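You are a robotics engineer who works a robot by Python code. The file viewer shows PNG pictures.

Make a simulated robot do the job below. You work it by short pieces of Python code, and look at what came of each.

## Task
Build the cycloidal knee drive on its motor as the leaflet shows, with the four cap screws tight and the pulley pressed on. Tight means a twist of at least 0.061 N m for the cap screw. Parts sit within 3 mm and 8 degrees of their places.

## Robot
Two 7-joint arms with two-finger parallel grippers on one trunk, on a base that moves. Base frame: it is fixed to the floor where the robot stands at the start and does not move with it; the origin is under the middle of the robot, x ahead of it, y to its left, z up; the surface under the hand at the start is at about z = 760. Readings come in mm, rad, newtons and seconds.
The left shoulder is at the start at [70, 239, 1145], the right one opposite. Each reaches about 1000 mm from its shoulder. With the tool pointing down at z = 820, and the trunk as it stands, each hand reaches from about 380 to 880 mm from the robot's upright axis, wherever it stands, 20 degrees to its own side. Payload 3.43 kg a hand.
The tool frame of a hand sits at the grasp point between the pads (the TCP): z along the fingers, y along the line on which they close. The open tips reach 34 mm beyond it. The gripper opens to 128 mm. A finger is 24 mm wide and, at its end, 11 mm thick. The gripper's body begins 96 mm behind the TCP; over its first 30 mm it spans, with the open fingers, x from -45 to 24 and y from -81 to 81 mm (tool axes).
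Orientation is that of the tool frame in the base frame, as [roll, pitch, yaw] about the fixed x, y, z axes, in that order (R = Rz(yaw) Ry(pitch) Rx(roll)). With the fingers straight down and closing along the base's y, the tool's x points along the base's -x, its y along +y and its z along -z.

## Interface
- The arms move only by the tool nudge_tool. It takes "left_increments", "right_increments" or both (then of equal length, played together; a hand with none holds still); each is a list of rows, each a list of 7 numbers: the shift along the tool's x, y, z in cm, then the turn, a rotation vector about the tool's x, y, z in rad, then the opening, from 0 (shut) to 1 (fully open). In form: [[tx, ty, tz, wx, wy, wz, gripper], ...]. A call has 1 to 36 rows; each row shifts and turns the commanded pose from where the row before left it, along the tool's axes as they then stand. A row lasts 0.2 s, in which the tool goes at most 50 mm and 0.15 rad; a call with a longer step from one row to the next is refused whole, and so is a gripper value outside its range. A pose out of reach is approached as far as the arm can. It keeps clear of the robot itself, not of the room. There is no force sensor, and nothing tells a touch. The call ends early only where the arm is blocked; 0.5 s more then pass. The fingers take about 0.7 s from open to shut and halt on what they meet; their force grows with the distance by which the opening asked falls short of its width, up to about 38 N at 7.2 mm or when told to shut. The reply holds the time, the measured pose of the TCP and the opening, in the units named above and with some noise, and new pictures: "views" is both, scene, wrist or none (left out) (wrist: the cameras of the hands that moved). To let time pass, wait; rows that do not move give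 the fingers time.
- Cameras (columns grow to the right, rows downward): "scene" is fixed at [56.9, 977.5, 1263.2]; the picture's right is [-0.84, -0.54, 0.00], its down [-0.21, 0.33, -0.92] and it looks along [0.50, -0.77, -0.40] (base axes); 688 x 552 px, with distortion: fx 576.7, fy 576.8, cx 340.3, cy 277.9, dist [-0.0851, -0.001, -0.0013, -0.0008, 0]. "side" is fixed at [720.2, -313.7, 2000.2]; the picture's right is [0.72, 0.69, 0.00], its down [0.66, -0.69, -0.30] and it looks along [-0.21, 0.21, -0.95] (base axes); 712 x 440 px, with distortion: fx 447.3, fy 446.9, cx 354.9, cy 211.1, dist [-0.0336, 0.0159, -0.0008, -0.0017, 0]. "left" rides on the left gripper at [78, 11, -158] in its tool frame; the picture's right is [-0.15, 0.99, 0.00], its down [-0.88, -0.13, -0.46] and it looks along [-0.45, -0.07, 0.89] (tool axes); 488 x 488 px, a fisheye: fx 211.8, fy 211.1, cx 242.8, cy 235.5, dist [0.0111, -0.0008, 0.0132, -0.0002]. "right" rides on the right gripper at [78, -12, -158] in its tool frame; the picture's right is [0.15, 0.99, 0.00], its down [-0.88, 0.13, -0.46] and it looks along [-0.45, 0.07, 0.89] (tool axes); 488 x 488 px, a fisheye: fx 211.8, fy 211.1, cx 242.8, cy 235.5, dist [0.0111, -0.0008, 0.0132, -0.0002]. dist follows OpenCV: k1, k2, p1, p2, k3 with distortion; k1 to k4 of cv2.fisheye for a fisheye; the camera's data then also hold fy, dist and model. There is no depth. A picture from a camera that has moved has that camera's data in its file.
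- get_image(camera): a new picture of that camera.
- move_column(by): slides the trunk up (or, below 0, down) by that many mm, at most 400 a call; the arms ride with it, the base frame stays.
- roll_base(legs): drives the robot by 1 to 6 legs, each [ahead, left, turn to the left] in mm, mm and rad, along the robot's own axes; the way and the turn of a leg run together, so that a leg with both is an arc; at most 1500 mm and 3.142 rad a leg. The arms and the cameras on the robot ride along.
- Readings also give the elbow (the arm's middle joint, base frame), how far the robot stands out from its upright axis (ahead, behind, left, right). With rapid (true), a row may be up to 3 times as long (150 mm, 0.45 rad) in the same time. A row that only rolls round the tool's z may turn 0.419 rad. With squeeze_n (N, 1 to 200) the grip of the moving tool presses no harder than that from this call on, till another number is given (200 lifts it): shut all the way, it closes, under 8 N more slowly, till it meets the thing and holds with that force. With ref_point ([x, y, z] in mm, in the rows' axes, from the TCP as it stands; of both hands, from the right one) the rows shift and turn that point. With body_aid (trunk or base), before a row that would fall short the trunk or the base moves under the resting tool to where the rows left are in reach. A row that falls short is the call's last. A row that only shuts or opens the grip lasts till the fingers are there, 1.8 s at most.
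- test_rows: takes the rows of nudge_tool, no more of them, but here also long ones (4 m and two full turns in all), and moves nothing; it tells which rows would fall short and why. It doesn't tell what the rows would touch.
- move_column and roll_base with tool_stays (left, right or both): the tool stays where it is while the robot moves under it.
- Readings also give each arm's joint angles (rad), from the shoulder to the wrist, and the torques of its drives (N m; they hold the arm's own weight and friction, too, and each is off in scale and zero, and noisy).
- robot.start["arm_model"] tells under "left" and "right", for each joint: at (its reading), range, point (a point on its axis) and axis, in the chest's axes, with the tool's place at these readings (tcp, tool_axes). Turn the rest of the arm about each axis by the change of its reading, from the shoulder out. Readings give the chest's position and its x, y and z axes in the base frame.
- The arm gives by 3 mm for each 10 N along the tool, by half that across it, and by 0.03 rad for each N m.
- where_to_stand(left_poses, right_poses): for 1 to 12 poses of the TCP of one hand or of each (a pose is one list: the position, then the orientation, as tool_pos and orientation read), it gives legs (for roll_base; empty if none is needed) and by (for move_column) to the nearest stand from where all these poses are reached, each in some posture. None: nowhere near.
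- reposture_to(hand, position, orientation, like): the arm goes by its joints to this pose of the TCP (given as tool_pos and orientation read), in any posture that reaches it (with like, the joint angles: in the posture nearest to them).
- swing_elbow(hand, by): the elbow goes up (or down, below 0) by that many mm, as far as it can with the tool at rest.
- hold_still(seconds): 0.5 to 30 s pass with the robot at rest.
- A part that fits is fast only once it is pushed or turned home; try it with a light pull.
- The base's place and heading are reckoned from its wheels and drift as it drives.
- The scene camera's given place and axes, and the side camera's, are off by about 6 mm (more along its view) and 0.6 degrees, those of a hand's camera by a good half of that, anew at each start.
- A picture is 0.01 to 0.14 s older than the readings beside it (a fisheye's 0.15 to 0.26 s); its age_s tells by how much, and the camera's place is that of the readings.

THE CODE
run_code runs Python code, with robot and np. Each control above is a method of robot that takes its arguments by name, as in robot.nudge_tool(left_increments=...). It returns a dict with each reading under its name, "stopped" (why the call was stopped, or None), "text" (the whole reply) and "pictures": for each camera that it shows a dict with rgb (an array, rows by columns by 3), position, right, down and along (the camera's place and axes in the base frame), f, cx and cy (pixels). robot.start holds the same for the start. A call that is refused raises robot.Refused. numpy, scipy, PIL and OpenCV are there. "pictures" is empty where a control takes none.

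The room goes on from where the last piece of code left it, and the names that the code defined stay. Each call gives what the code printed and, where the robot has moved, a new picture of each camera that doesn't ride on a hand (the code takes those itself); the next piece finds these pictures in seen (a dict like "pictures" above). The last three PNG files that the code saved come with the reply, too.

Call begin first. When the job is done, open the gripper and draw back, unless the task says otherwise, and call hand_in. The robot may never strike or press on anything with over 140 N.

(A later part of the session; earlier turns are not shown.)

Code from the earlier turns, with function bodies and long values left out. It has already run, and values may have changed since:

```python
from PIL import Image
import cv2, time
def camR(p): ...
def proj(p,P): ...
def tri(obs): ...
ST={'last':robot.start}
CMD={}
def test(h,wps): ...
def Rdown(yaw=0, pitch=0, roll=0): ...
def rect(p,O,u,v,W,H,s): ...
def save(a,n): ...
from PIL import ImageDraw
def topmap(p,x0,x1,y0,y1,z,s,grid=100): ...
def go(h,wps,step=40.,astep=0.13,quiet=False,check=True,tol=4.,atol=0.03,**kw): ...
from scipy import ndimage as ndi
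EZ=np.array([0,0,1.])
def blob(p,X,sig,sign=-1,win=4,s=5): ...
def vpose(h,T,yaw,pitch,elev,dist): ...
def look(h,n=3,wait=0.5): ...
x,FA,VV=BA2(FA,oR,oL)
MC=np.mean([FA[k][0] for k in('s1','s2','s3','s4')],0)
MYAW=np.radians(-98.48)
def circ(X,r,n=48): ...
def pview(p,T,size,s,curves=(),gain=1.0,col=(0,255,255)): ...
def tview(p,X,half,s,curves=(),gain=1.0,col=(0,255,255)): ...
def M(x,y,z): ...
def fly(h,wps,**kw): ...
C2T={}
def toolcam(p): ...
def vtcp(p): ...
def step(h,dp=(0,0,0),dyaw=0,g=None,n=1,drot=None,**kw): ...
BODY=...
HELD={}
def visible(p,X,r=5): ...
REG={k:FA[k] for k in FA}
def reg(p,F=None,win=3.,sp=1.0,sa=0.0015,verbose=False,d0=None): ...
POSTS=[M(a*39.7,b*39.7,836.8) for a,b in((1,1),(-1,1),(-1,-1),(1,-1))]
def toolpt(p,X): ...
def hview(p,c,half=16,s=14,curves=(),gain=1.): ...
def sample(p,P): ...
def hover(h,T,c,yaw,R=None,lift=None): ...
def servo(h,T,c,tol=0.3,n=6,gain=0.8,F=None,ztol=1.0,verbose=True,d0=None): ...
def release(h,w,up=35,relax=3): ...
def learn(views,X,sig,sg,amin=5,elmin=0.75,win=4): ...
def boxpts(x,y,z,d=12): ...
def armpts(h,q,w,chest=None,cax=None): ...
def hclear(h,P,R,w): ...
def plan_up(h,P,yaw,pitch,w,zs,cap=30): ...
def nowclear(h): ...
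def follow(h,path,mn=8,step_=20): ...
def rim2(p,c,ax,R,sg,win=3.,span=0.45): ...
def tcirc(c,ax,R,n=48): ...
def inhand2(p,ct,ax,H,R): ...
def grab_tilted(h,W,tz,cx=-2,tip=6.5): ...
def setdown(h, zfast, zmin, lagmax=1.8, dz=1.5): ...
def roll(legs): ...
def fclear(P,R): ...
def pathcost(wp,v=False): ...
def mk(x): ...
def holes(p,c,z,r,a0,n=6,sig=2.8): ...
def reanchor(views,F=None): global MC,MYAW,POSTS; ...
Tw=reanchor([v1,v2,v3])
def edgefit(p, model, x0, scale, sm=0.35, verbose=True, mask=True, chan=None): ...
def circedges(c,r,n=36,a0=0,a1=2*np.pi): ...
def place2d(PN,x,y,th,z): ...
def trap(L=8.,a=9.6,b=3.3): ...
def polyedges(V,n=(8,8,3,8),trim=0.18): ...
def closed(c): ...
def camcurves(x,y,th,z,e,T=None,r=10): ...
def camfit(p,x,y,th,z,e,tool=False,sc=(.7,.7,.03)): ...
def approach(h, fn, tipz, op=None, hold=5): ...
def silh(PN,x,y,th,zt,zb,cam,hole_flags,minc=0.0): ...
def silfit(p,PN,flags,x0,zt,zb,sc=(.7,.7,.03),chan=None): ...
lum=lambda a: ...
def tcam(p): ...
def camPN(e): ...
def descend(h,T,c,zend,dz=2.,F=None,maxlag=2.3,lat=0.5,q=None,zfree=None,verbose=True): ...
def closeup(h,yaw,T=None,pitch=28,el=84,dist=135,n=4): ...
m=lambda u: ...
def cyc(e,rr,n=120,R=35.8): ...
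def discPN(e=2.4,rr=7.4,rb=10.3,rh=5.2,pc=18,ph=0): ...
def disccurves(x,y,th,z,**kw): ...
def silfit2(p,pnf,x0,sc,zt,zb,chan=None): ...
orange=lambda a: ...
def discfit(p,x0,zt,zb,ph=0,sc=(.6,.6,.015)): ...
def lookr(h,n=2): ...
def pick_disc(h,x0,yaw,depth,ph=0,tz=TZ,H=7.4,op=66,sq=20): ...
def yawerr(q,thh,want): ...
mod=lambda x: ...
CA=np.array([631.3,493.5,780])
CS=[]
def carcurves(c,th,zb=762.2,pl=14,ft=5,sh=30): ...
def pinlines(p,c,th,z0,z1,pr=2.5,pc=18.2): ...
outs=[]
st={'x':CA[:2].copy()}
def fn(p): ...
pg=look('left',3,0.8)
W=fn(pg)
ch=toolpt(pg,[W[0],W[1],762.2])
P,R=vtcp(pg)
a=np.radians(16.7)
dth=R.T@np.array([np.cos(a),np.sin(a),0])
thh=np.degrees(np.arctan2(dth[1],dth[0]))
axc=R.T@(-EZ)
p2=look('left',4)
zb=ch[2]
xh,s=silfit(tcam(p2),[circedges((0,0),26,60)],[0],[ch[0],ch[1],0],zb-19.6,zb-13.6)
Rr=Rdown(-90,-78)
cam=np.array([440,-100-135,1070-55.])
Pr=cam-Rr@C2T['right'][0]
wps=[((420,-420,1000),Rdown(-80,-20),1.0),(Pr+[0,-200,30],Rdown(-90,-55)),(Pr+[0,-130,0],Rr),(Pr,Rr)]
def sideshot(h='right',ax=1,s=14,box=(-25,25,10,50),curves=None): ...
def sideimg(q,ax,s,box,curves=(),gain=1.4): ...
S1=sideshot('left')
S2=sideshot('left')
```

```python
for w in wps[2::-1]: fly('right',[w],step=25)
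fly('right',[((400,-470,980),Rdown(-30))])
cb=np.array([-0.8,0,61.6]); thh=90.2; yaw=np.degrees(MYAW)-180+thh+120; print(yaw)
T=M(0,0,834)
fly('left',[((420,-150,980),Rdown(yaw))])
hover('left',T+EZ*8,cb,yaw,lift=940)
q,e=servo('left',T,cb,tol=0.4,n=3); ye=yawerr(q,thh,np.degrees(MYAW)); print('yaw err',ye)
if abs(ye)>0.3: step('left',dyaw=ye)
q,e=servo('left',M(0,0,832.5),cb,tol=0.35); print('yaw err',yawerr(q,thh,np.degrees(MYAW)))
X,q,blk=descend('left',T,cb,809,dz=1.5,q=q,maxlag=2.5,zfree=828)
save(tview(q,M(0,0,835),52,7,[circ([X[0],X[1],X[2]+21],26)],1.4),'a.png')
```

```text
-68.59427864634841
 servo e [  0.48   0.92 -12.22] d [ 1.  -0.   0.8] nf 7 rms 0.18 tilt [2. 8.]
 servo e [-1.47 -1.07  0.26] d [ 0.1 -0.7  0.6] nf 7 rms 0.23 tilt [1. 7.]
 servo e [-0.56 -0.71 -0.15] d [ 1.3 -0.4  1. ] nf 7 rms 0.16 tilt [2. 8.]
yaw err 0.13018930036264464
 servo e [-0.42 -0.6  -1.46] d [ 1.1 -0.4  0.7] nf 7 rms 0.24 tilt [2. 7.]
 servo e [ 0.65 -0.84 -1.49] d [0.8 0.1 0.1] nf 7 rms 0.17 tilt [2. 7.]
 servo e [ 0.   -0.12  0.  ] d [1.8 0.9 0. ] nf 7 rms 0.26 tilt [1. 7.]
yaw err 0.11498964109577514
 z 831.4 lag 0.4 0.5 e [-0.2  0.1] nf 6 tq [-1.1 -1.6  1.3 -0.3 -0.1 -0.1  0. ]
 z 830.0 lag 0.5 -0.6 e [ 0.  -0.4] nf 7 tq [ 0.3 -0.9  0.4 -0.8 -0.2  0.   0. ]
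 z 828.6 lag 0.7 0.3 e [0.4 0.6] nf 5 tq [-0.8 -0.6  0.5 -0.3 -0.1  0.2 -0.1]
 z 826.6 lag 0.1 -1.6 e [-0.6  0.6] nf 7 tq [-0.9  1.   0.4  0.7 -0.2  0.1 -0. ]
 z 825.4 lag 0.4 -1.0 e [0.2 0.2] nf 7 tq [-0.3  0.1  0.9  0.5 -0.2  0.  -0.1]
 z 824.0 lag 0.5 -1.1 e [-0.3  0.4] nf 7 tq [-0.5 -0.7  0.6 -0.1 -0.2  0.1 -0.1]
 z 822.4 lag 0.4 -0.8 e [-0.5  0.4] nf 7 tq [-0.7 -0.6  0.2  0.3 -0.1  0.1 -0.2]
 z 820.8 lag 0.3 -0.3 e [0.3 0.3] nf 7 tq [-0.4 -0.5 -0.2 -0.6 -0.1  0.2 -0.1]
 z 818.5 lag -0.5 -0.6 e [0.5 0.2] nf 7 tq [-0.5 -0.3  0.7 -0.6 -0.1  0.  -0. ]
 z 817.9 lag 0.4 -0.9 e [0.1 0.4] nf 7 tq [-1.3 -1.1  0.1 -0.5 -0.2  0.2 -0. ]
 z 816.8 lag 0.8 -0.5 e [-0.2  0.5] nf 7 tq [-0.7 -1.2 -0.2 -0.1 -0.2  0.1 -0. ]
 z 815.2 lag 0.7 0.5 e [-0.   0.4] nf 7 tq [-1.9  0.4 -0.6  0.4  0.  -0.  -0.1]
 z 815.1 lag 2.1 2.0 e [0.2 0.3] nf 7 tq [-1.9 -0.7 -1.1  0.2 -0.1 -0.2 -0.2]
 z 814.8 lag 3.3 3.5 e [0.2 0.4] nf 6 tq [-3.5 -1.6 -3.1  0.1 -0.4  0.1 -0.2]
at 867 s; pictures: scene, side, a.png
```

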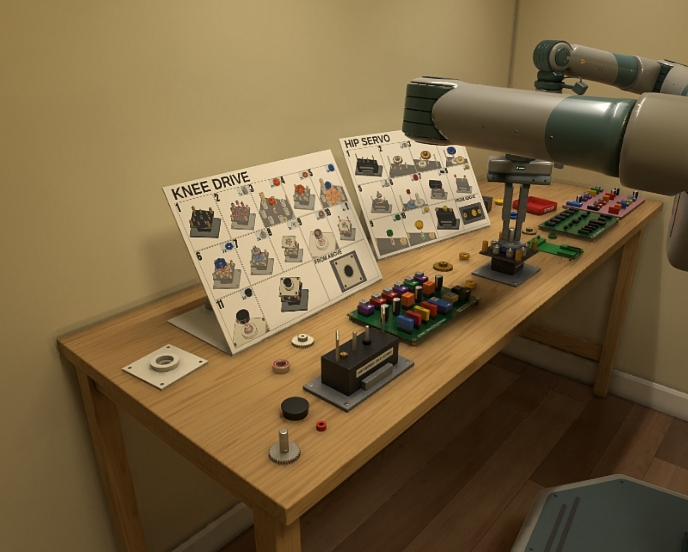

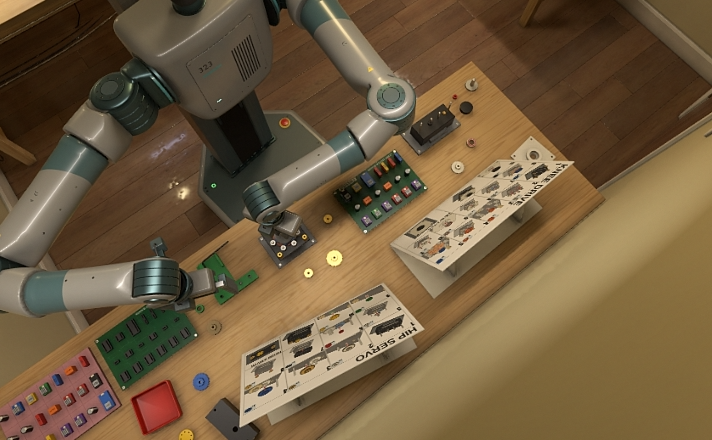

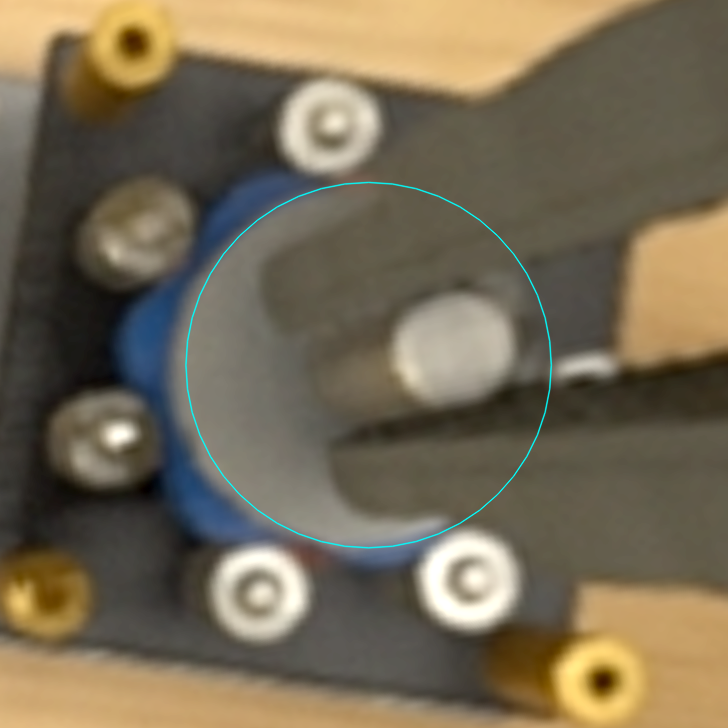

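```python
release('left',26,70,3)
fly('left',[((420,0,970),None),((480,330,970),Rdown(-30))])
roll([[80,70,0]])
CO=np.array([725,457,767.]); CVs=[]
fly('left',[((700,480,900),Rdown(-10),0.5)]); CVs.append(look('left',3))
fly('left',[((725,457,860),Rdown(-60))]); CVs.append(look('left',3)); print(nowclear('left'))
fly('left',[((740,470,870),Rdown(-20,35))]); CVs.append(look('left',3)); print(nowclear('left'))
fly('left',[((720,470,890),Rdown(-20))])
save(np.hstack([tview(CVs[0],CO,56,5),tview(CVs[1],CO,56,5)]),'a.png'); save(pview(CVs[2],CO,(130,80),8),'b.png')
```

```text
[19.3, 15.3, -0.004] None []
{'wall': (166, 187), 'knee': (56, 99), 'hip': (562, 591)}
{'wall': (180, 304), 'knee': (59, 198), 'hip': (568, 654)}
at 888 s; pictures: scene, side, a.png, b.png
```

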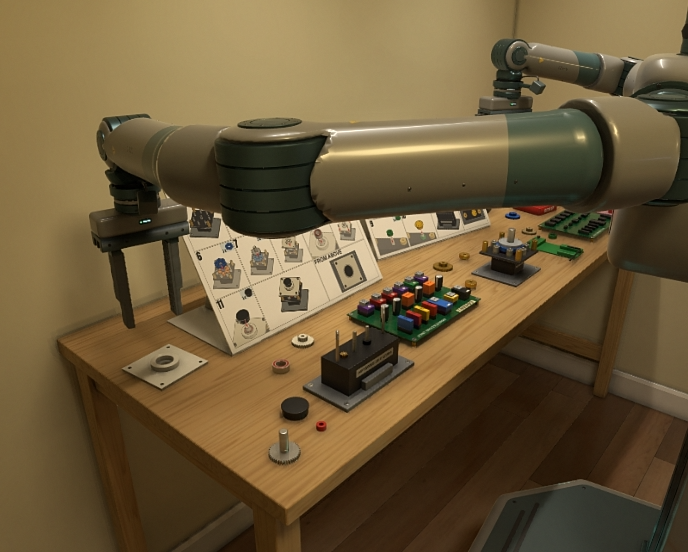

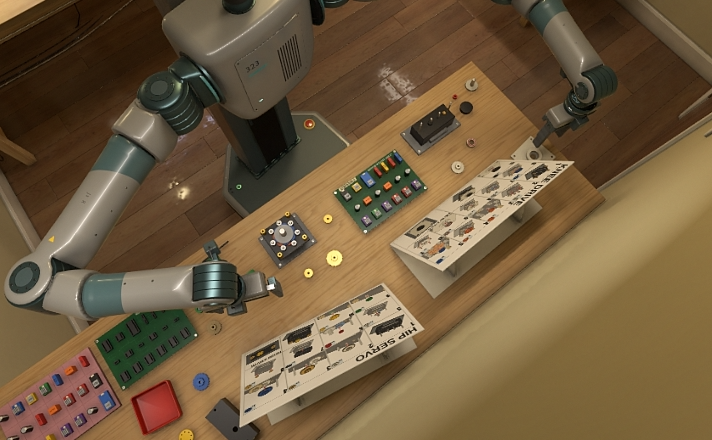

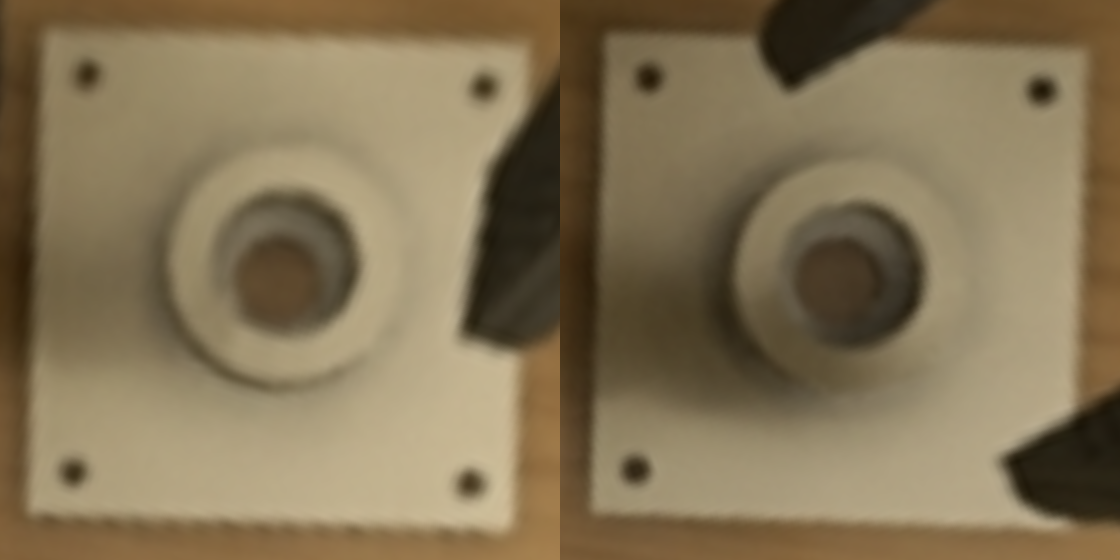

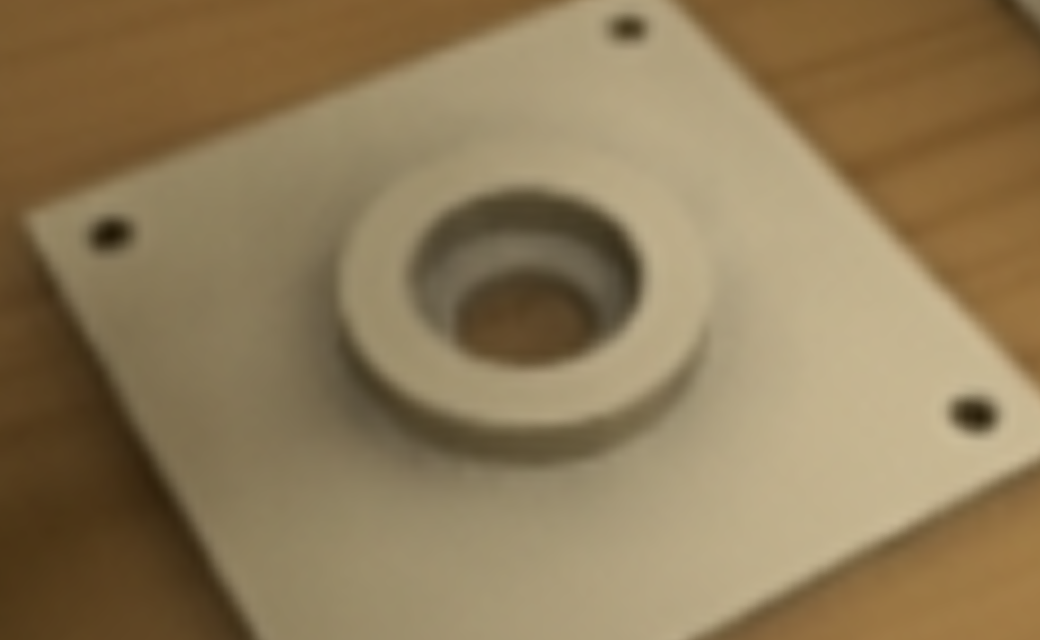

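```python
o=[]
for v in CVs: c,rr,a0,res=holes(v,CO,766.5,56,43,4,1.6); print(c,rr,a0,res)
for k in range(4):
    a=np.radians(43+90*k); X=np.array([725.3+56*np.cos(a),457.5+56*np.sin(a),766.5])
    o=[(v,proj(v,blob(v,X,1.6,-1,4)[0])[0]) for v in CVs if visible(v,X,5)]
    if len(o)>1: print(tri(o)[0])
fly('left',[((725,457,850),Rdown(-91.9),0.46)]); print(nowclear('left'))
st={'x':CO.copy(),'a':43}
def fn(p):
    c,rr,a0,res=holes(p,st['x'],766.5,56,st['a'],4,1.6); st['x']=c; st['a']=a0; print(c,rr,a0,res); return c[:2]
W=approach('left',fn,768.3)
step('left',g=0.0,squeeze_n=35); pg=look('left',3,0.8); print(pg['w']); W=fn(pg)
ch=toolpt(pg,st['x']); print(ch)
step('left',(0,0,30),n=4); p2=look('left',4)
tq=tcam(p2); c,rr,a0,res=holes(tq,[0,0],ch[2],56,45,4,1.6); print(c,rr,a0,res)
save(hview(p2,[0,0,ch[2]],56,6,gain=1.3),'a.png')
```

```text
[725.25  457.102 766.5  ] 56.26661802407922 43.1460012400705 [0.2  0.29 0.21 0.04]
[724.887 457.044 766.5  ] 55.61338494292191 43.11614085694585 [0.1  0.07 0.07]
[724.715 456.15  766.5  ] 55.99953562767447 42.89161549087611 [0.08 0.1  0.11 0.08]
[765.64  494.957 766.853]
[686.804 497.594 765.708]
[684.258 418.196 765.932]
[763.399 415.595 765.978]
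{'wall': (164, 186), 'knee': (51, 94), 'hip': (569, 590)}
[726.136 455.985 766.5  ] 56.24490029632647 43.219967956073035 [0. 0.]
approach [726.1 456. ] [  0.5  -0.6 -49.8]
[726.034 456.349 766.5  ] 55.90746050575895 43.321041244096875 [0. 0.]
approach [726.  456.3] [-0.1  0.8 -5.3]
44.4
[725.722 456.968 766.5  ] 56.09876318122863 43.23978610306078 [0. 0.]
[-0.302  0.387 35.503]
[-1.127  0.261 35.503] 56.76154972482378 44.119077175959596 [0. 0.]
at 899 s; pictures: scene, side, a.png
```

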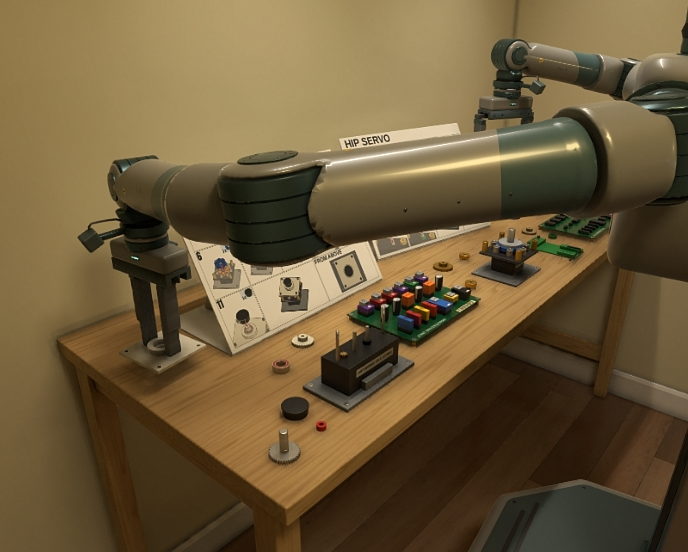

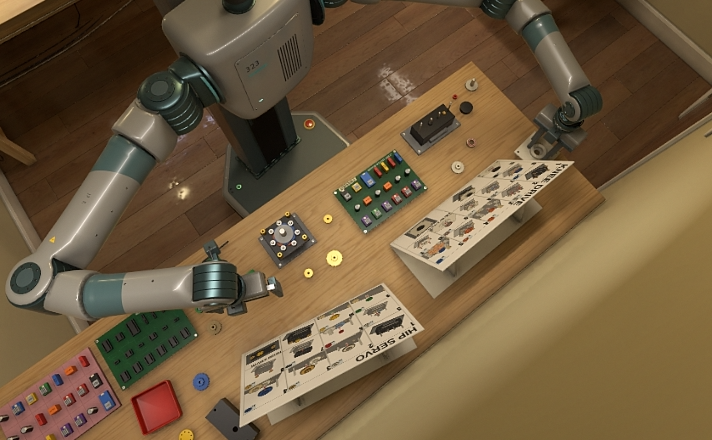

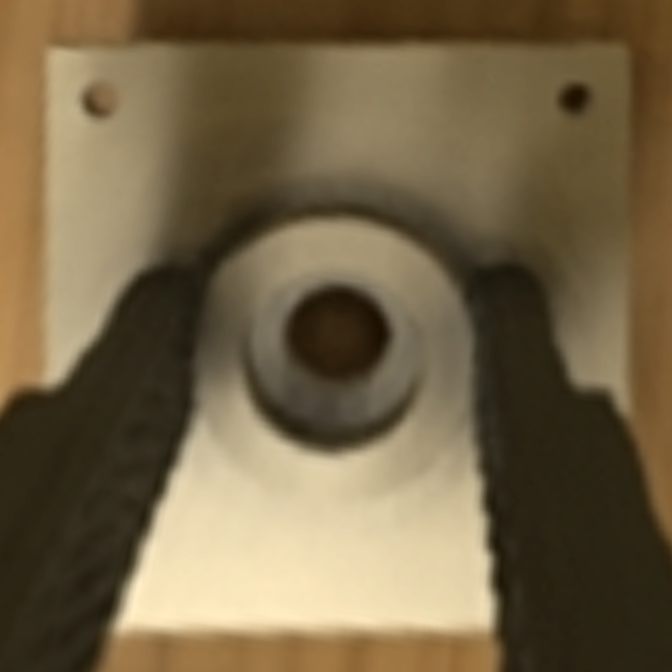

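```python
HELD['left']=[((-0.4,0.4),69,35,40)]
fly('left',[((700,480,960),None),((560,330,960),None)])
roll([[-80,-70,0]])
def getmask(p):
    if 'mask' in p: return p['mask']
    m=np.zeros((488,488),np.uint8); cv2.circle(m,(243,235),236,1,-1); cv2.fillPoly(m,[np.array(BODY[p['h']],np.int32)],0)
    q=toolcam(p); w=p['w']/2
    for sg in(1,-1):
        for (z0,z1,t) in((-10,35,11.5),(-100,-8,17)):
            pts=[[x,sg*y,z] for x in(-13,0,13) for y in(w-1,w+t+1) for z in np.linspace(z0,z1,6)]
            cv2.fillConvexPoly(m,cv2.convexHull(np.round(proj(q,pts)).astype(np.int32)),0)
    for hd in HELD.get(p['h'],[]):
        if isinstance(hd,np.ndarray): pts=hd
        else: c,r,h0,h1=hd; pts=np.vstack([circ([c[0],c[1],z],r+1,16) for z in(h0,h1)])
        cv2.fillConvexPoly(m,cv2.convexHull(np.round(proj(q,pts)).astype(np.int32)),0)
    p['mask']=m; return m
def tcam(p):
    h=HELD.get(p['h']); HELD[p['h']]=[]; q=dict(p); q.pop('mask',None); m=getmask(q); HELD[p['h']]=h or []; q=toolcam(p); q['mask']=m; return q
HELD['left']=[boxpts((-50,50),(-50,50),(35,40),10)]
RV=[]
for P,y in(((400,-100,960),-90),((385,-320,950),-98),((340,-290,950),-150),((470,-260,950),-30)):
    fly('left',[(P,Rdown(y))]); RV.append(look('left',2)); getmask(RV[-1])
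Tw2=reanchor(RV)
RVr=[reg(p,verbose=True) for p in RV]
topmap(RVr[1],300,580,-260,40,775,3,50).save('a.png')
```

```text
[-60.8, -59.5, -0.009] None []
n 16 20 shift (-2.21-1.95j) rot 0.06 res [2.  1.9 1.3 1.4 2.2 0.8 1.9 0.9 0.7 0.6 0.7 0.8 1.2 0.9 0.2 0.1 0.1 1.2 0.7 0.6]
[ 381.479 -235.258  836.79 ] -98.73699346718459
reg [-0.966 -1.334 -1.082] [-0.414  0.936  0.073] rms 0.07 ['b1', 'g3']
reg [-0.407  0.778  1.41 ] [0.258 1.011 0.099] rms 0.15 ['s1', 's3', 'g1', 'g2', 'b1', 'g3']
reg [ 0.192 -0.343  0.006] [-0.837 -0.591 -0.601] rms 0.1 ['s1', 's2', 's3', 'g2', 'b1', 'g3']
reg [0.238 0.001 0.001] [-0.036  0.788  1.118] rms 0.27 ['s1', 's3', 's4', 'g1', 'b1', 'g3']
at 920 s; pictures: scene, side, a.png
```

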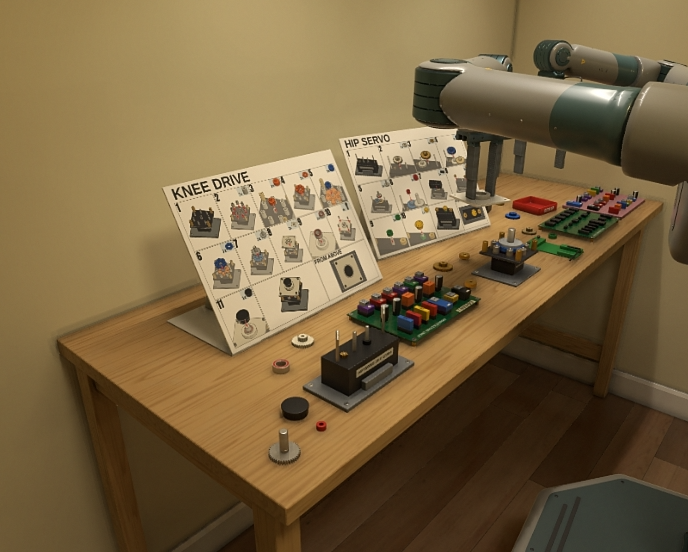

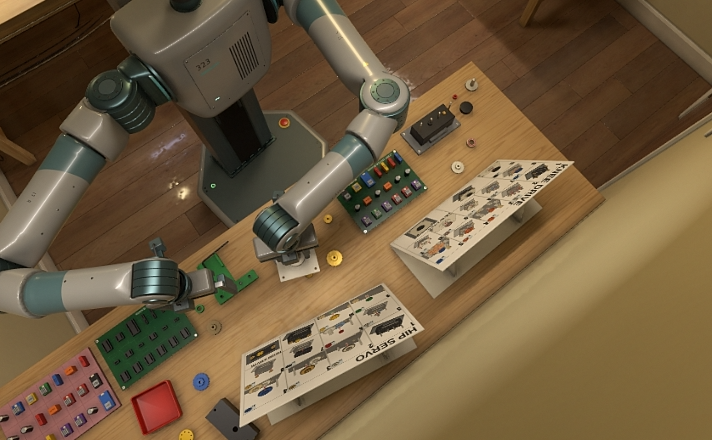

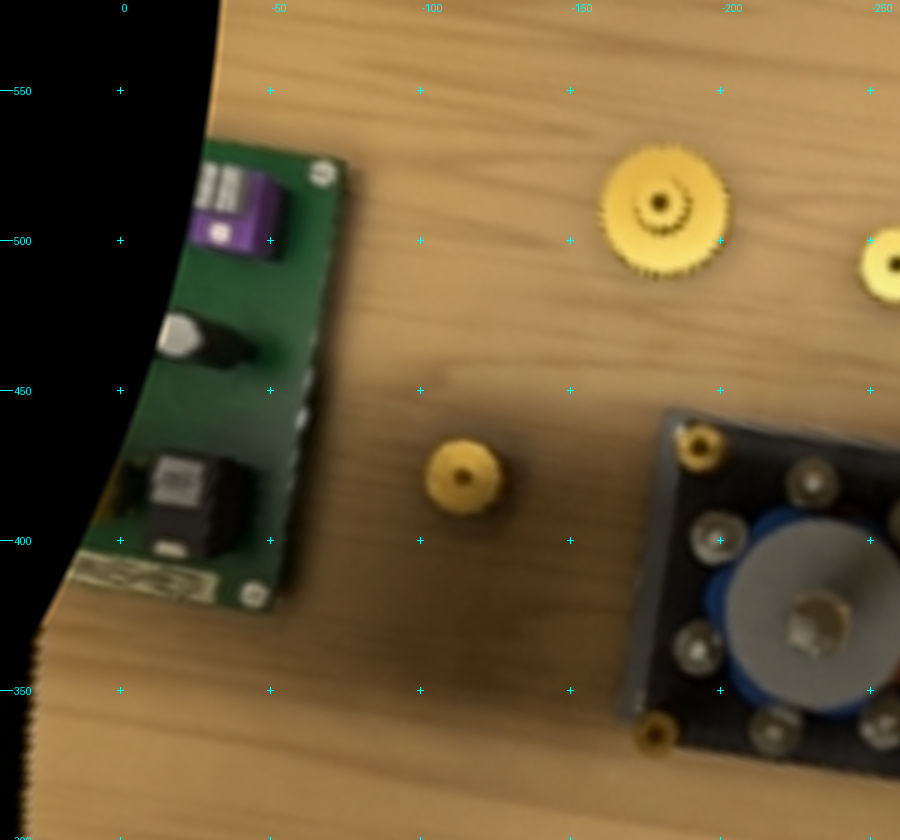

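```python
HB=HELD['left']; HELD['left']=[]; HELD['right']=[]
for k,(X,sig,sg) in {'b2':([527,-65,775],2.5,1),'g4':([420,-536,776],1.6,-1),'b3':([402,-582,773],2.5,1)}.items():
    try:
        print(k,end=' '); Fk=learn(VV,X,sig,sg,win=6,elmin=0.66); REG[k]=(Tw2(Tw(Fk[0])),)+Fk[1:]
    except Exception as ex: print(ex)
HELD['left']=HB
REGP={k:REG.pop(k) for k in('s1','s2','s3','s4')}
REGALL={**REG,**REGP}
for p in RV:
    q=reg(p,REGALL,verbose=True)
    print({k:np.round(blob(q,X,sig,sg,2)[0][:2]-X[:2],2).tolist() for k,(X,sig,sg) in REGALL.items() if visible(q,X,5)})
```

```text
b2 [525.41  -65.467 774.429] 17 [0.2 0.2 0.3 0.2 0.2 0.2 0.1 0.2 0.1 0.2 0.1 0.1 0.1 0.1 0.1 0.3 0. ]
g4 [ 420.    -534.944  774.672] 6 [0.2 0.4 0.2 0.1 0.3 0.2]
b3 Singular matrix
reg [-0.958 -1.12  -0.766] [-0.392  0.917  0.334] rms 0.12 ['b1', 'g3', 'b2']
{'b1': [-0.01, 0.35], 'g3': [0.26, -0.05], 'b2': [-0.08, -0.25]}
reg [-0.446  0.736  1.388] [0.592 0.805 0.95 ] rms 0.17 ['g1', 'g2', 'b1', 'g3', 'b2', 's1', 's3']
{'g1': [0.18, -0.5], 'g2': [0.22, 0.47], 'b1': [0.06, 0.23], 'g3': [-0.21, 0.36], 'b2': [0.21, -0.46], 's1': [-0.07, -0.05], 's3': [-0.2, -0.05]}
reg [ 0.209 -0.229  0.234] [-1.294 -0.462 -0.65 ] rms 0.09 ['g2', 'b1', 'g3', 'b2', 'g4', 's1', 's2', 's3']
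{'g1': [-0.13, -1.84], 'g2': [0.28, 0.03], 'b1': [-0.1, 0.34], 'g3': [-0.35, -0.2], 'b2': [0.06, -0.1], 'g4': [0.1, 0.15], 's1': [-0.12, -0.04], 's2': [0.03, -0.02], 's3': [0.03, 0.06]}
reg [ 0.179 -0.271 -0.711] [0.527 0.857 0.465] rms 0.15 ['b1', 'g3', 'g4', 's1', 's3', 's4']
{'g1': [-0.21, -1.48], 'b1': [0.44, -0.01], 'g3': [-0.02, 0.42], 'b2': [0.34, 0.93], 'g4': [0.02, -0.4], 's1': [-0.36, -0.15], 's3': [0.02, -0.07], 's4': [0.06, 0.02]}
at 920 s; pictures: none, as the robot has not moved
```

```python
cb=np.array([-0.4,0.35,39.3]); thh=45.1
def yawerr(q,thh,want,per=60):
    R=vtcp(q)[1]; d=R@np.array([np.cos(np.radians(thh)),np.sin(np.radians(thh)),0]); return (want-np.degrees(np.arctan2(d[1],d[0]))+per/2)%per-per/2
want=np.degrees(MYAW)+45; yaw=np.degrees(MYAW)
T=M(0,0,870)
hover('left',T+EZ*8,cb,yaw,lift=950)
q,e=servo('left',T,cb,tol=0.4,n=3); ye=yawerr(q,thh,want,90); print('yaw err',ye)
if abs(ye)>0.25: step('left',dyaw=ye)
q,e=servo('left',M(0,0,868),cb,tol=0.35); print('yaw err',yawerr(q,thh,want,90))
X,q,blk=descend('left',T,cb,840,dz=2.5,q=q,maxlag=2.7,lat=0.35)
print('yaw err',yawerr(q,thh,want,90))
save(tview(q,M(0,0,X[2]+4),56,6,[circ([P[0],P[1],X[2]+4],2.5) for P in POSTS],1.3),'a.png')
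```

```text
servo e [  1.91  -0.8  -10.79] d [-1.3  0.1  0.2] nf 5 rms 0.15 tilt [ 3. -0.]
 servo e [0.72 0.11 0.18] d [-0.2  0.7  0.2] nf 5 rms 0.19 tilt [ 4. -0.]
 servo e [-0.1   0.69  0.26] d [0.  0.3 0.2] nf 4 rms 0.13 tilt [ 4. -0.]
yaw err -0.10904973121773764
 servo e [ 0.06  0.61 -1.78] d [-0.1  0.4  0.2] nf 4 rms 0.18 tilt [ 4. -0.]
 servo e [-0.44  0.4  -1.06] d [-0.2 -0.4 -0.5] nf 5 rms 0.13 tilt [ 4. -2.]
 servo e [-0.41  0.09  0.78] d [-0.5 -0.7  1. ] nf 5 rms 0.16 tilt [4. 0.]
 servo e [ 0.14 -0.   -0.51] d [-1.5 -0.5  0.2] nf 5 rms 0.11 tilt [3. 1.]
yaw err -0.01350622414727809
 z 867.0 lag 1.0 0.9 e [-0.  -0.4] nf 5 tq [-0.1  1.   0.3 -0.2  0.1 -0.2  0. ]
 z 864.8 lag 1.3 -1.3 e [-0.7 -0.5] nf 5 tq [-0.7  0.7  1.   0.6  0.  -0.   0. ]
 z 861.3 lag 0.3 1.0 e [-0.5  0.1] nf 5 tq [-0.1  2.2  0.4  0.7  0.   0.   0.1]
 z 859.1 lag 0.6 -1.0 e [ 0.1 -0.4] nf 5 tq [-0.9 -0.   0.   0.2  0.  -0.   0. ]
 z 857.5 lag 1.5 -0.5 e [-0.3 -0.2] nf 5 tq [-0.9  1.9  1.2  0.5 -0.  -0.  -0.1]
 z 854.5 lag 1.0 0.5 e [ 0.7 -0.8] nf 5 tq [-0.6  0.2  0.5 -0.2 -0.  -0.  -0.1]
 z 853.1 lag 2.1 1.4 e [ 0.5 -0.4] nf 5 tq [-0.4  1.4  0.4  0.9 -0.1  0.  -0.1]
 z 850.5 lag 2.0 0.5 e [ 0.  -0.4] nf 5 tq [-0.9  0.5  0.5  0.7 -0.1 -0.  -0. ]
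 z 848.2 lag 2.2 0.8 e [0.1 0.1] nf 5 tq [-0.6 -0.   0.3  0.7 -0.1  0.  -0. ]
 z 845.6 lag 2.1 0.4 e [0.1 0.6] nf 5 tq [-0.2  0.7  0.3  0.6 -0.1 -0.1  0.1]
 z 842.1 lag 1.1 -0.3 e [-0.6  0.4] nf 5 tq [-0.9  1.   1.1  1.3 -0.1  0.   0.1]
 z 841.8 lag 1.8 0.1 e [-0.1 -0.3] nf 5 tq [-1.1  0.9  0.7  0.8 -0.1 -0.  -0. ]
yaw err 0.08252130205328001
at 937 s; pictures: scene, side, a.png
```

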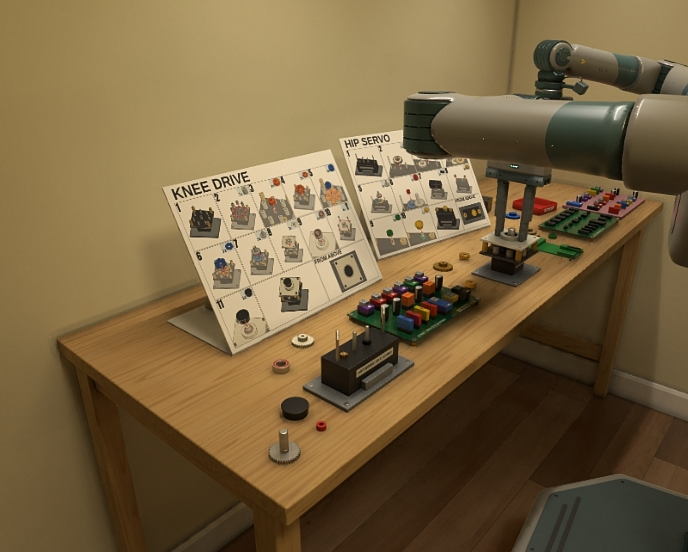

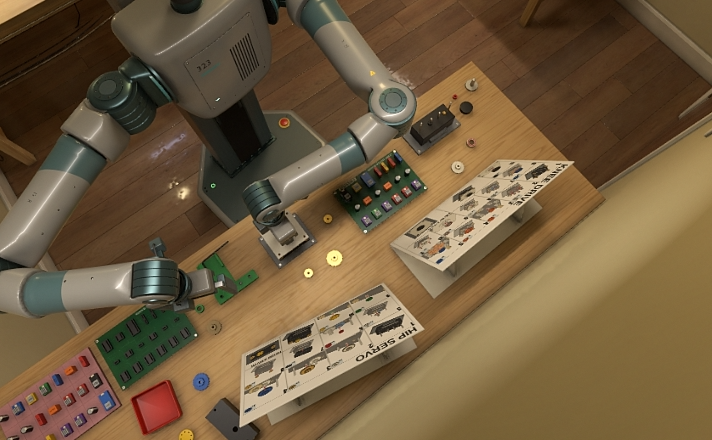

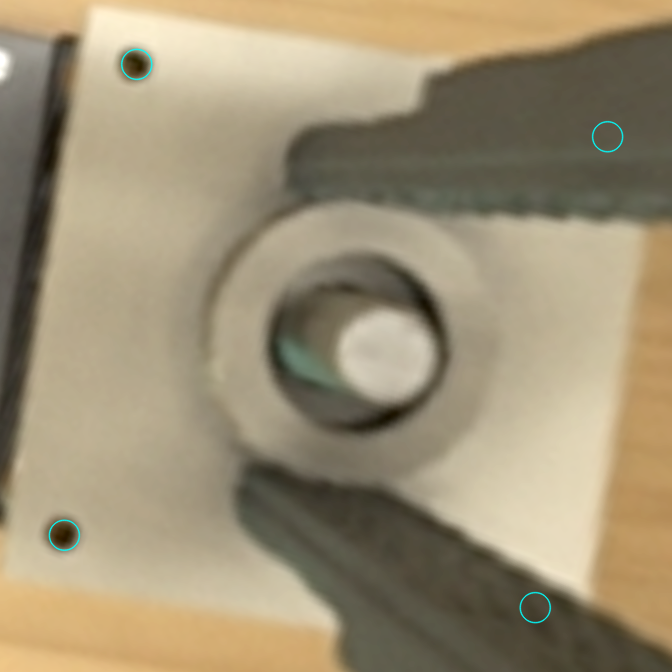

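```python
q,e=servo('left',M(0,0,839),cb,tol=0.3,ztol=1.2)
X,q,blk=descend('left',T,cb,831,dz=1.0,q=q,maxlag=2.2,lat=0.4,zfree=837.8)
print('yaw err',yawerr(q,thh,want,90),X-M(0,0,0))
release('left',56,60,1.5)
ZC=840.8; HV=[]
for P,y in(((381,-300,905),-98),((440,-235,905),-8),((330,-235,905),-188)):
    fly('left',[(P,Rdown(y),0.9)]); q=reg(look('left',3),verbose=True); HV.append(q)
    print([ (k,np.round(blob(q,[X[0],X[1],ZC-.5],1.6,-1,3)[0][:2]-X[:2],2).tolist()) for k,X in enumerate(POSTS) if visible(q,[X[0],X[1],ZC],5)])
save(np.hstack([tview(q,M(0,0,ZC),54,4.5,[circ([P[0],P[1],ZC],3.5) for P in POSTS],1.2) for q in HV]),'a.png')
```

```text
servo e [-0.92 -0.12 -0.53] d [ 0.5 -0.4  0.1] nf 5 rms 0.14 tilt [4. 0.]
 servo e [ 0.11 -0.21 -0.28] d [-0.6 -0.2  0.4] nf 5 rms 0.17 tilt [ 4. -0.]
 z 839.1 lag 0.8 -0.5 e [-0. -0.] nf 5 tq [-0.2 -1.8  0.2 -0.6  0.   0.2 -0.1]
 z 838.6 lag 1.3 0.5 e [0.4 0.5] nf 5 tq [-0.6 -1.4 -1.  -1.4 -0.2 -0.1 -0. ]
 z 838.7 lag 2.4 1.4 e [0.5 0.3] nf 5 tq [-1.2  0.5 -1.3 -0.   0.1 -0.3  0. ]
 z 838.3 lag 3.0 2.4 e [0.5 0.2] nf 5 tq [-2.8 -0.6 -1.3 -0.3  0.1 -0.4 -0.1]
yaw err 0.04310331146498925 [ -0.455  -0.206 838.281]
reg [0.087 0.437 0.962] [ 0.868 -0.388 -1.24 ] rms 0.06 ['g2', 'b1', 'g3', 'b2']
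[(0, [-0.79, -1.18]), (1, [-0.83, -0.58]), (2, [-1.61, -0.42]), (3, [-0.5, -1.41])]
reg [-0.398 -0.109  1.025] [-0.47   0.125 -2.711] rms 0.06 ['g2', 'g3', 'b2', 'g4']
[(0, [-0.95, -0.64]), (1, [-0.36, -0.23]), (2, [-0.03, -0.19]), (3, [0.06, 0.09])]
reg [ 0.532 -1.042  1.64 ] [-0.734  0.022 -0.603] rms 0.15 ['g1', 'g2', 'b1', 'g3', 'b2', 'g4']
[(0, [-0.07, -0.18]), (1, [-0.23, -0.35]), (2, [-0.81, -0.26]), (3, [-0.72, -1.11])]
at 955 s; pictures: scene, side, a.png
```

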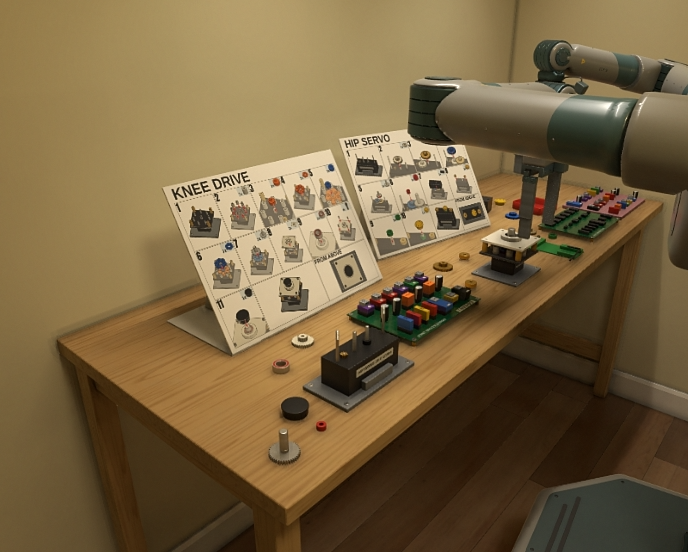

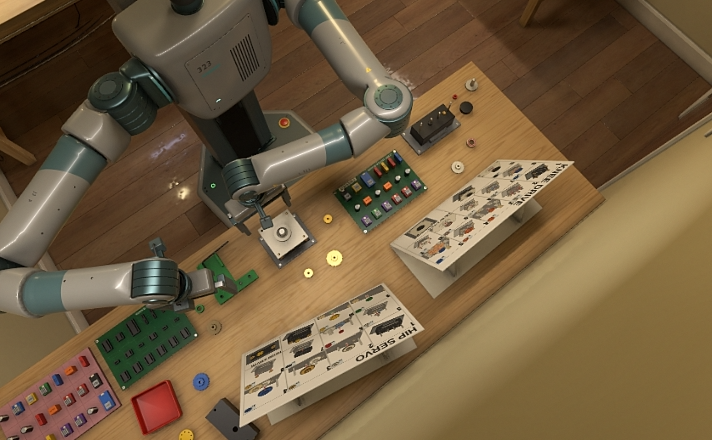

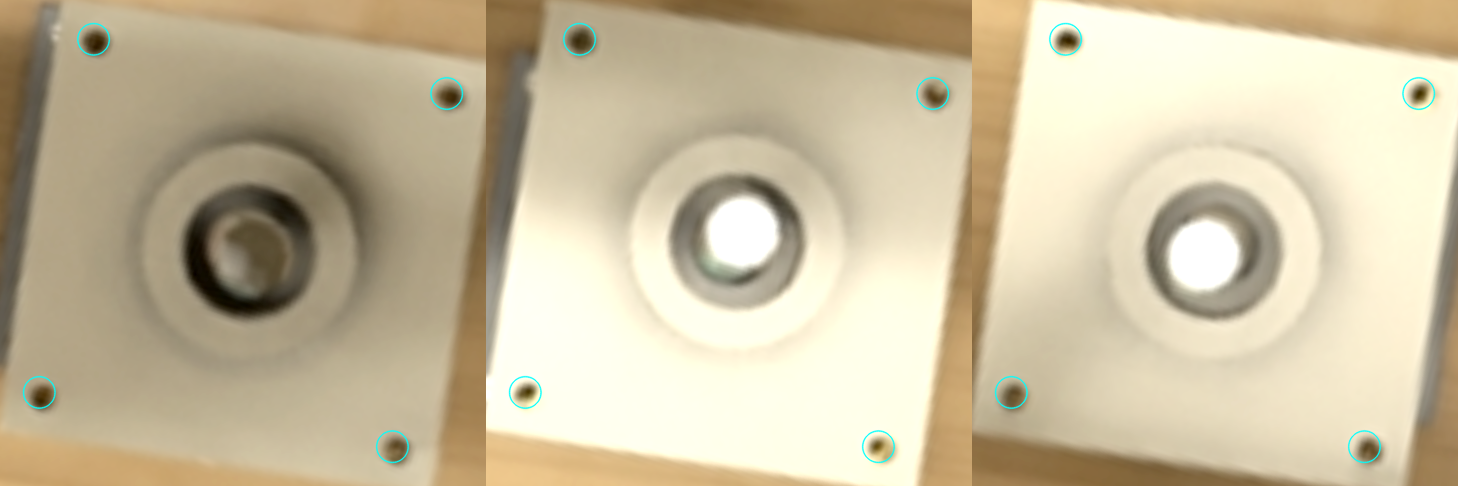

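```python
BE=Tw2(Tw(np.array([562,357,772.]))); PU=Tw2(Tw(np.array([476,438,775.]))); print(BE,PU)
fly('left',[((400,-100,950),Rdown(-100)),((500,300,930),Rdown(-40),0.7),((575,380,880),Rdown(-20))]); BT=[look('left',3)]
fly('left',[((530,380,880),Rdown(-100))]); BT.append(look('left',3))
P,R=vpose('left',[BE[0],BE[1],768],-85,66,21,150); print(P,hclear('left',P,R,90),P+R@C2T['left'][0])
fly('left',[(P+EZ*90,R,0.6)],step=25); print(ST['last']['left_elbow']); assert ST['last']['left_elbow'][2]>960
go('left',[(P,R)],step=20,tol=6,quiet=True); print(ST['last']['left_elbow'],nowclear('left')); BS=look('left',4); step('left',(0,0,90),n=5)
fly('left',[((560,380,900),Rdown(-80))],step=25)
save(np.vstack([np.hstack([tview(BT[0],BE,25,7),tview(BT[1],BE,25,7),tview(BT[0],PU,25,7),tview(BT[1],PU,25,7)]),np.hstack([pview(BS,[BE[0],BE[1],768],(50,35),14,gain=1.4),pview(BS,[PU[0],PU[1],768],(50,35),14,gain=1.8)])]),'a.png')
```

```text
[560.078 355.467 772.   ] [474.443 436.852 775.   ]
[552.26  318.617 828.747] [319.647  55.807 429.953] [550.467 495.474 818.186]
[198.0, 560.0, 1064.3]
[203.7, 542.0, 1021.8] {'wall': (327, 386), 'knee': (62, 215), 'hip': (431, 656)}
at 976 s; pictures: scene, side, a.png
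```

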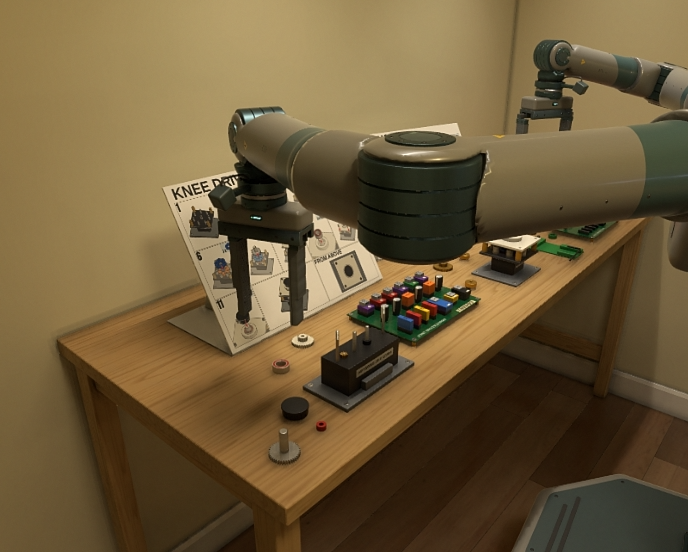

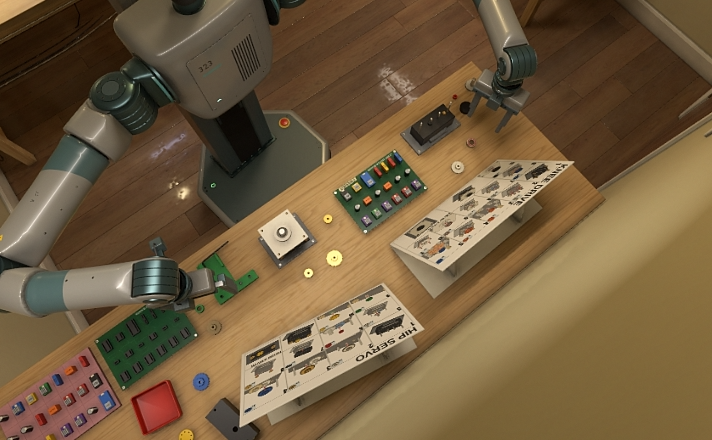

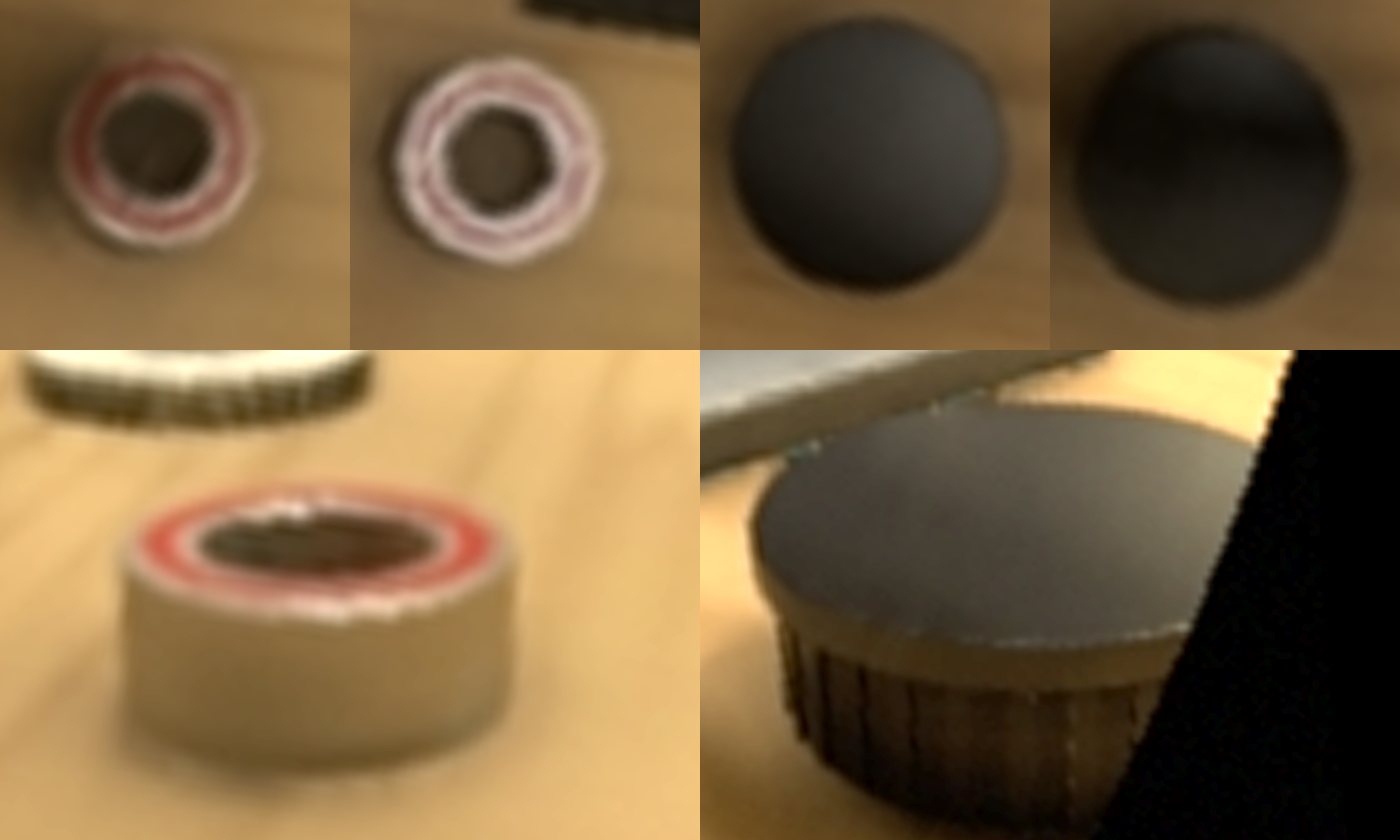

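```python
CH=[]
for k,X in enumerate(POSTS):
    Fk=learn(HV,[X[0]-.5,X[1]-.5,ZC],1.6,-1,amin=3); CH.append(Fk[0])
CH=np.array(CH); print(CH.mean(0)-M(0,0,0))
for v in HV:
    a=silfit(v,[circedges((0,0),8,36)],[0],[MC[0],MC[1],0],865,865)[0][:2]-MC[:2]
    b=silfit(v,[circedges((0,0),14.3,48)],[0],[MC[0],MC[1],0],848.5,848.5)[0][:2]-MC[:2]; print('shaft',a,'bore',b,v['position'][:2]-MC[:2])
BE=np.array([563,355.5,774.]); fly('left',[((BE[0],BE[1],855),Rdown(-80),0.36)])
st={'x':BE[:2].copy()}
def bearPN(): return [circedges((0,0),14,48),circedges((0,0),8.2,30)]
def fn(p):
    x,s=silfit(p,bearPN(),[0,1],[*st['x'],0],774.2,774.2,sc=(1.5,1.5,.01)); st['x']=x[:2]; print('fit',x[:2],round(s,2)); return x[:2]
W=approach('left',fn,762.2+7)
step('left',g=0.0,squeeze_n=30); pg=look('left',3,0.8); print(pg['w']); W=fn(pg)
ch=toolpt(pg,[W[0],W[1],762.2]); print(ch)
step('left',(0,0,30),n=4); p2=look('left',4); zb=ch[2]
xh,s=silfit(tcam(p2),bearPN(),[0,1],[ch[0],ch[1],0],zb-12,zb); print(xh,s)
xh2,s=silfit(tcam(p2),bearPN(),[0,1],[ch[0],ch[1],0],zb-12,zb-12); print(xh2,s)
save(hview(p2,[0,0,zb-12],22,11,curves=[circ([xh[0],xh[1],zb-z],r) for z,r in((12,14),(0,14),(12,8.2),(0,8.2))],gain=1.5),'b.png')
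```

```text
[ 413.984 -280.985  841.259] 3 [0.4 0.4 0.7]
[ 426.169 -202.493  840.835] 3 [0.3 0.2 0.3]
[ 347.899 -190.695  842.648] 3 [0.6 0.6 0.3]
[ 335.703 -269.348  839.827] 3 [0.5 0.9 0.4]
[ -0.54   -0.622 841.142]
shaft [0.909 0.748] bore [-0.894 -1.095] [23.952 13.703]
shaft [-0.092  0.308] bore [-0.583 -0.826] [-19.294  25.588]
shaft [ 0.36  -0.657] bore [-0.972 -0.656] [ 26.053 -25.747]
fit [562.287 358.852] 2.05
approach [562.3 358.9] [  0.3   2.1 -53.8]
fit [563.348 358.15 ] 2.32
approach [563.3 358.1] [-0.9  0.7 -3.9]
26.5
fit [562.67  359.125] 2.29
[ 0.357  0.3   39.939]
[0.935 0.407 2.898] 1.9254057931257331
[0.471 0.293 1.063] 2.020128873153192
at 985 s; pictures: scene, side, b.png
```

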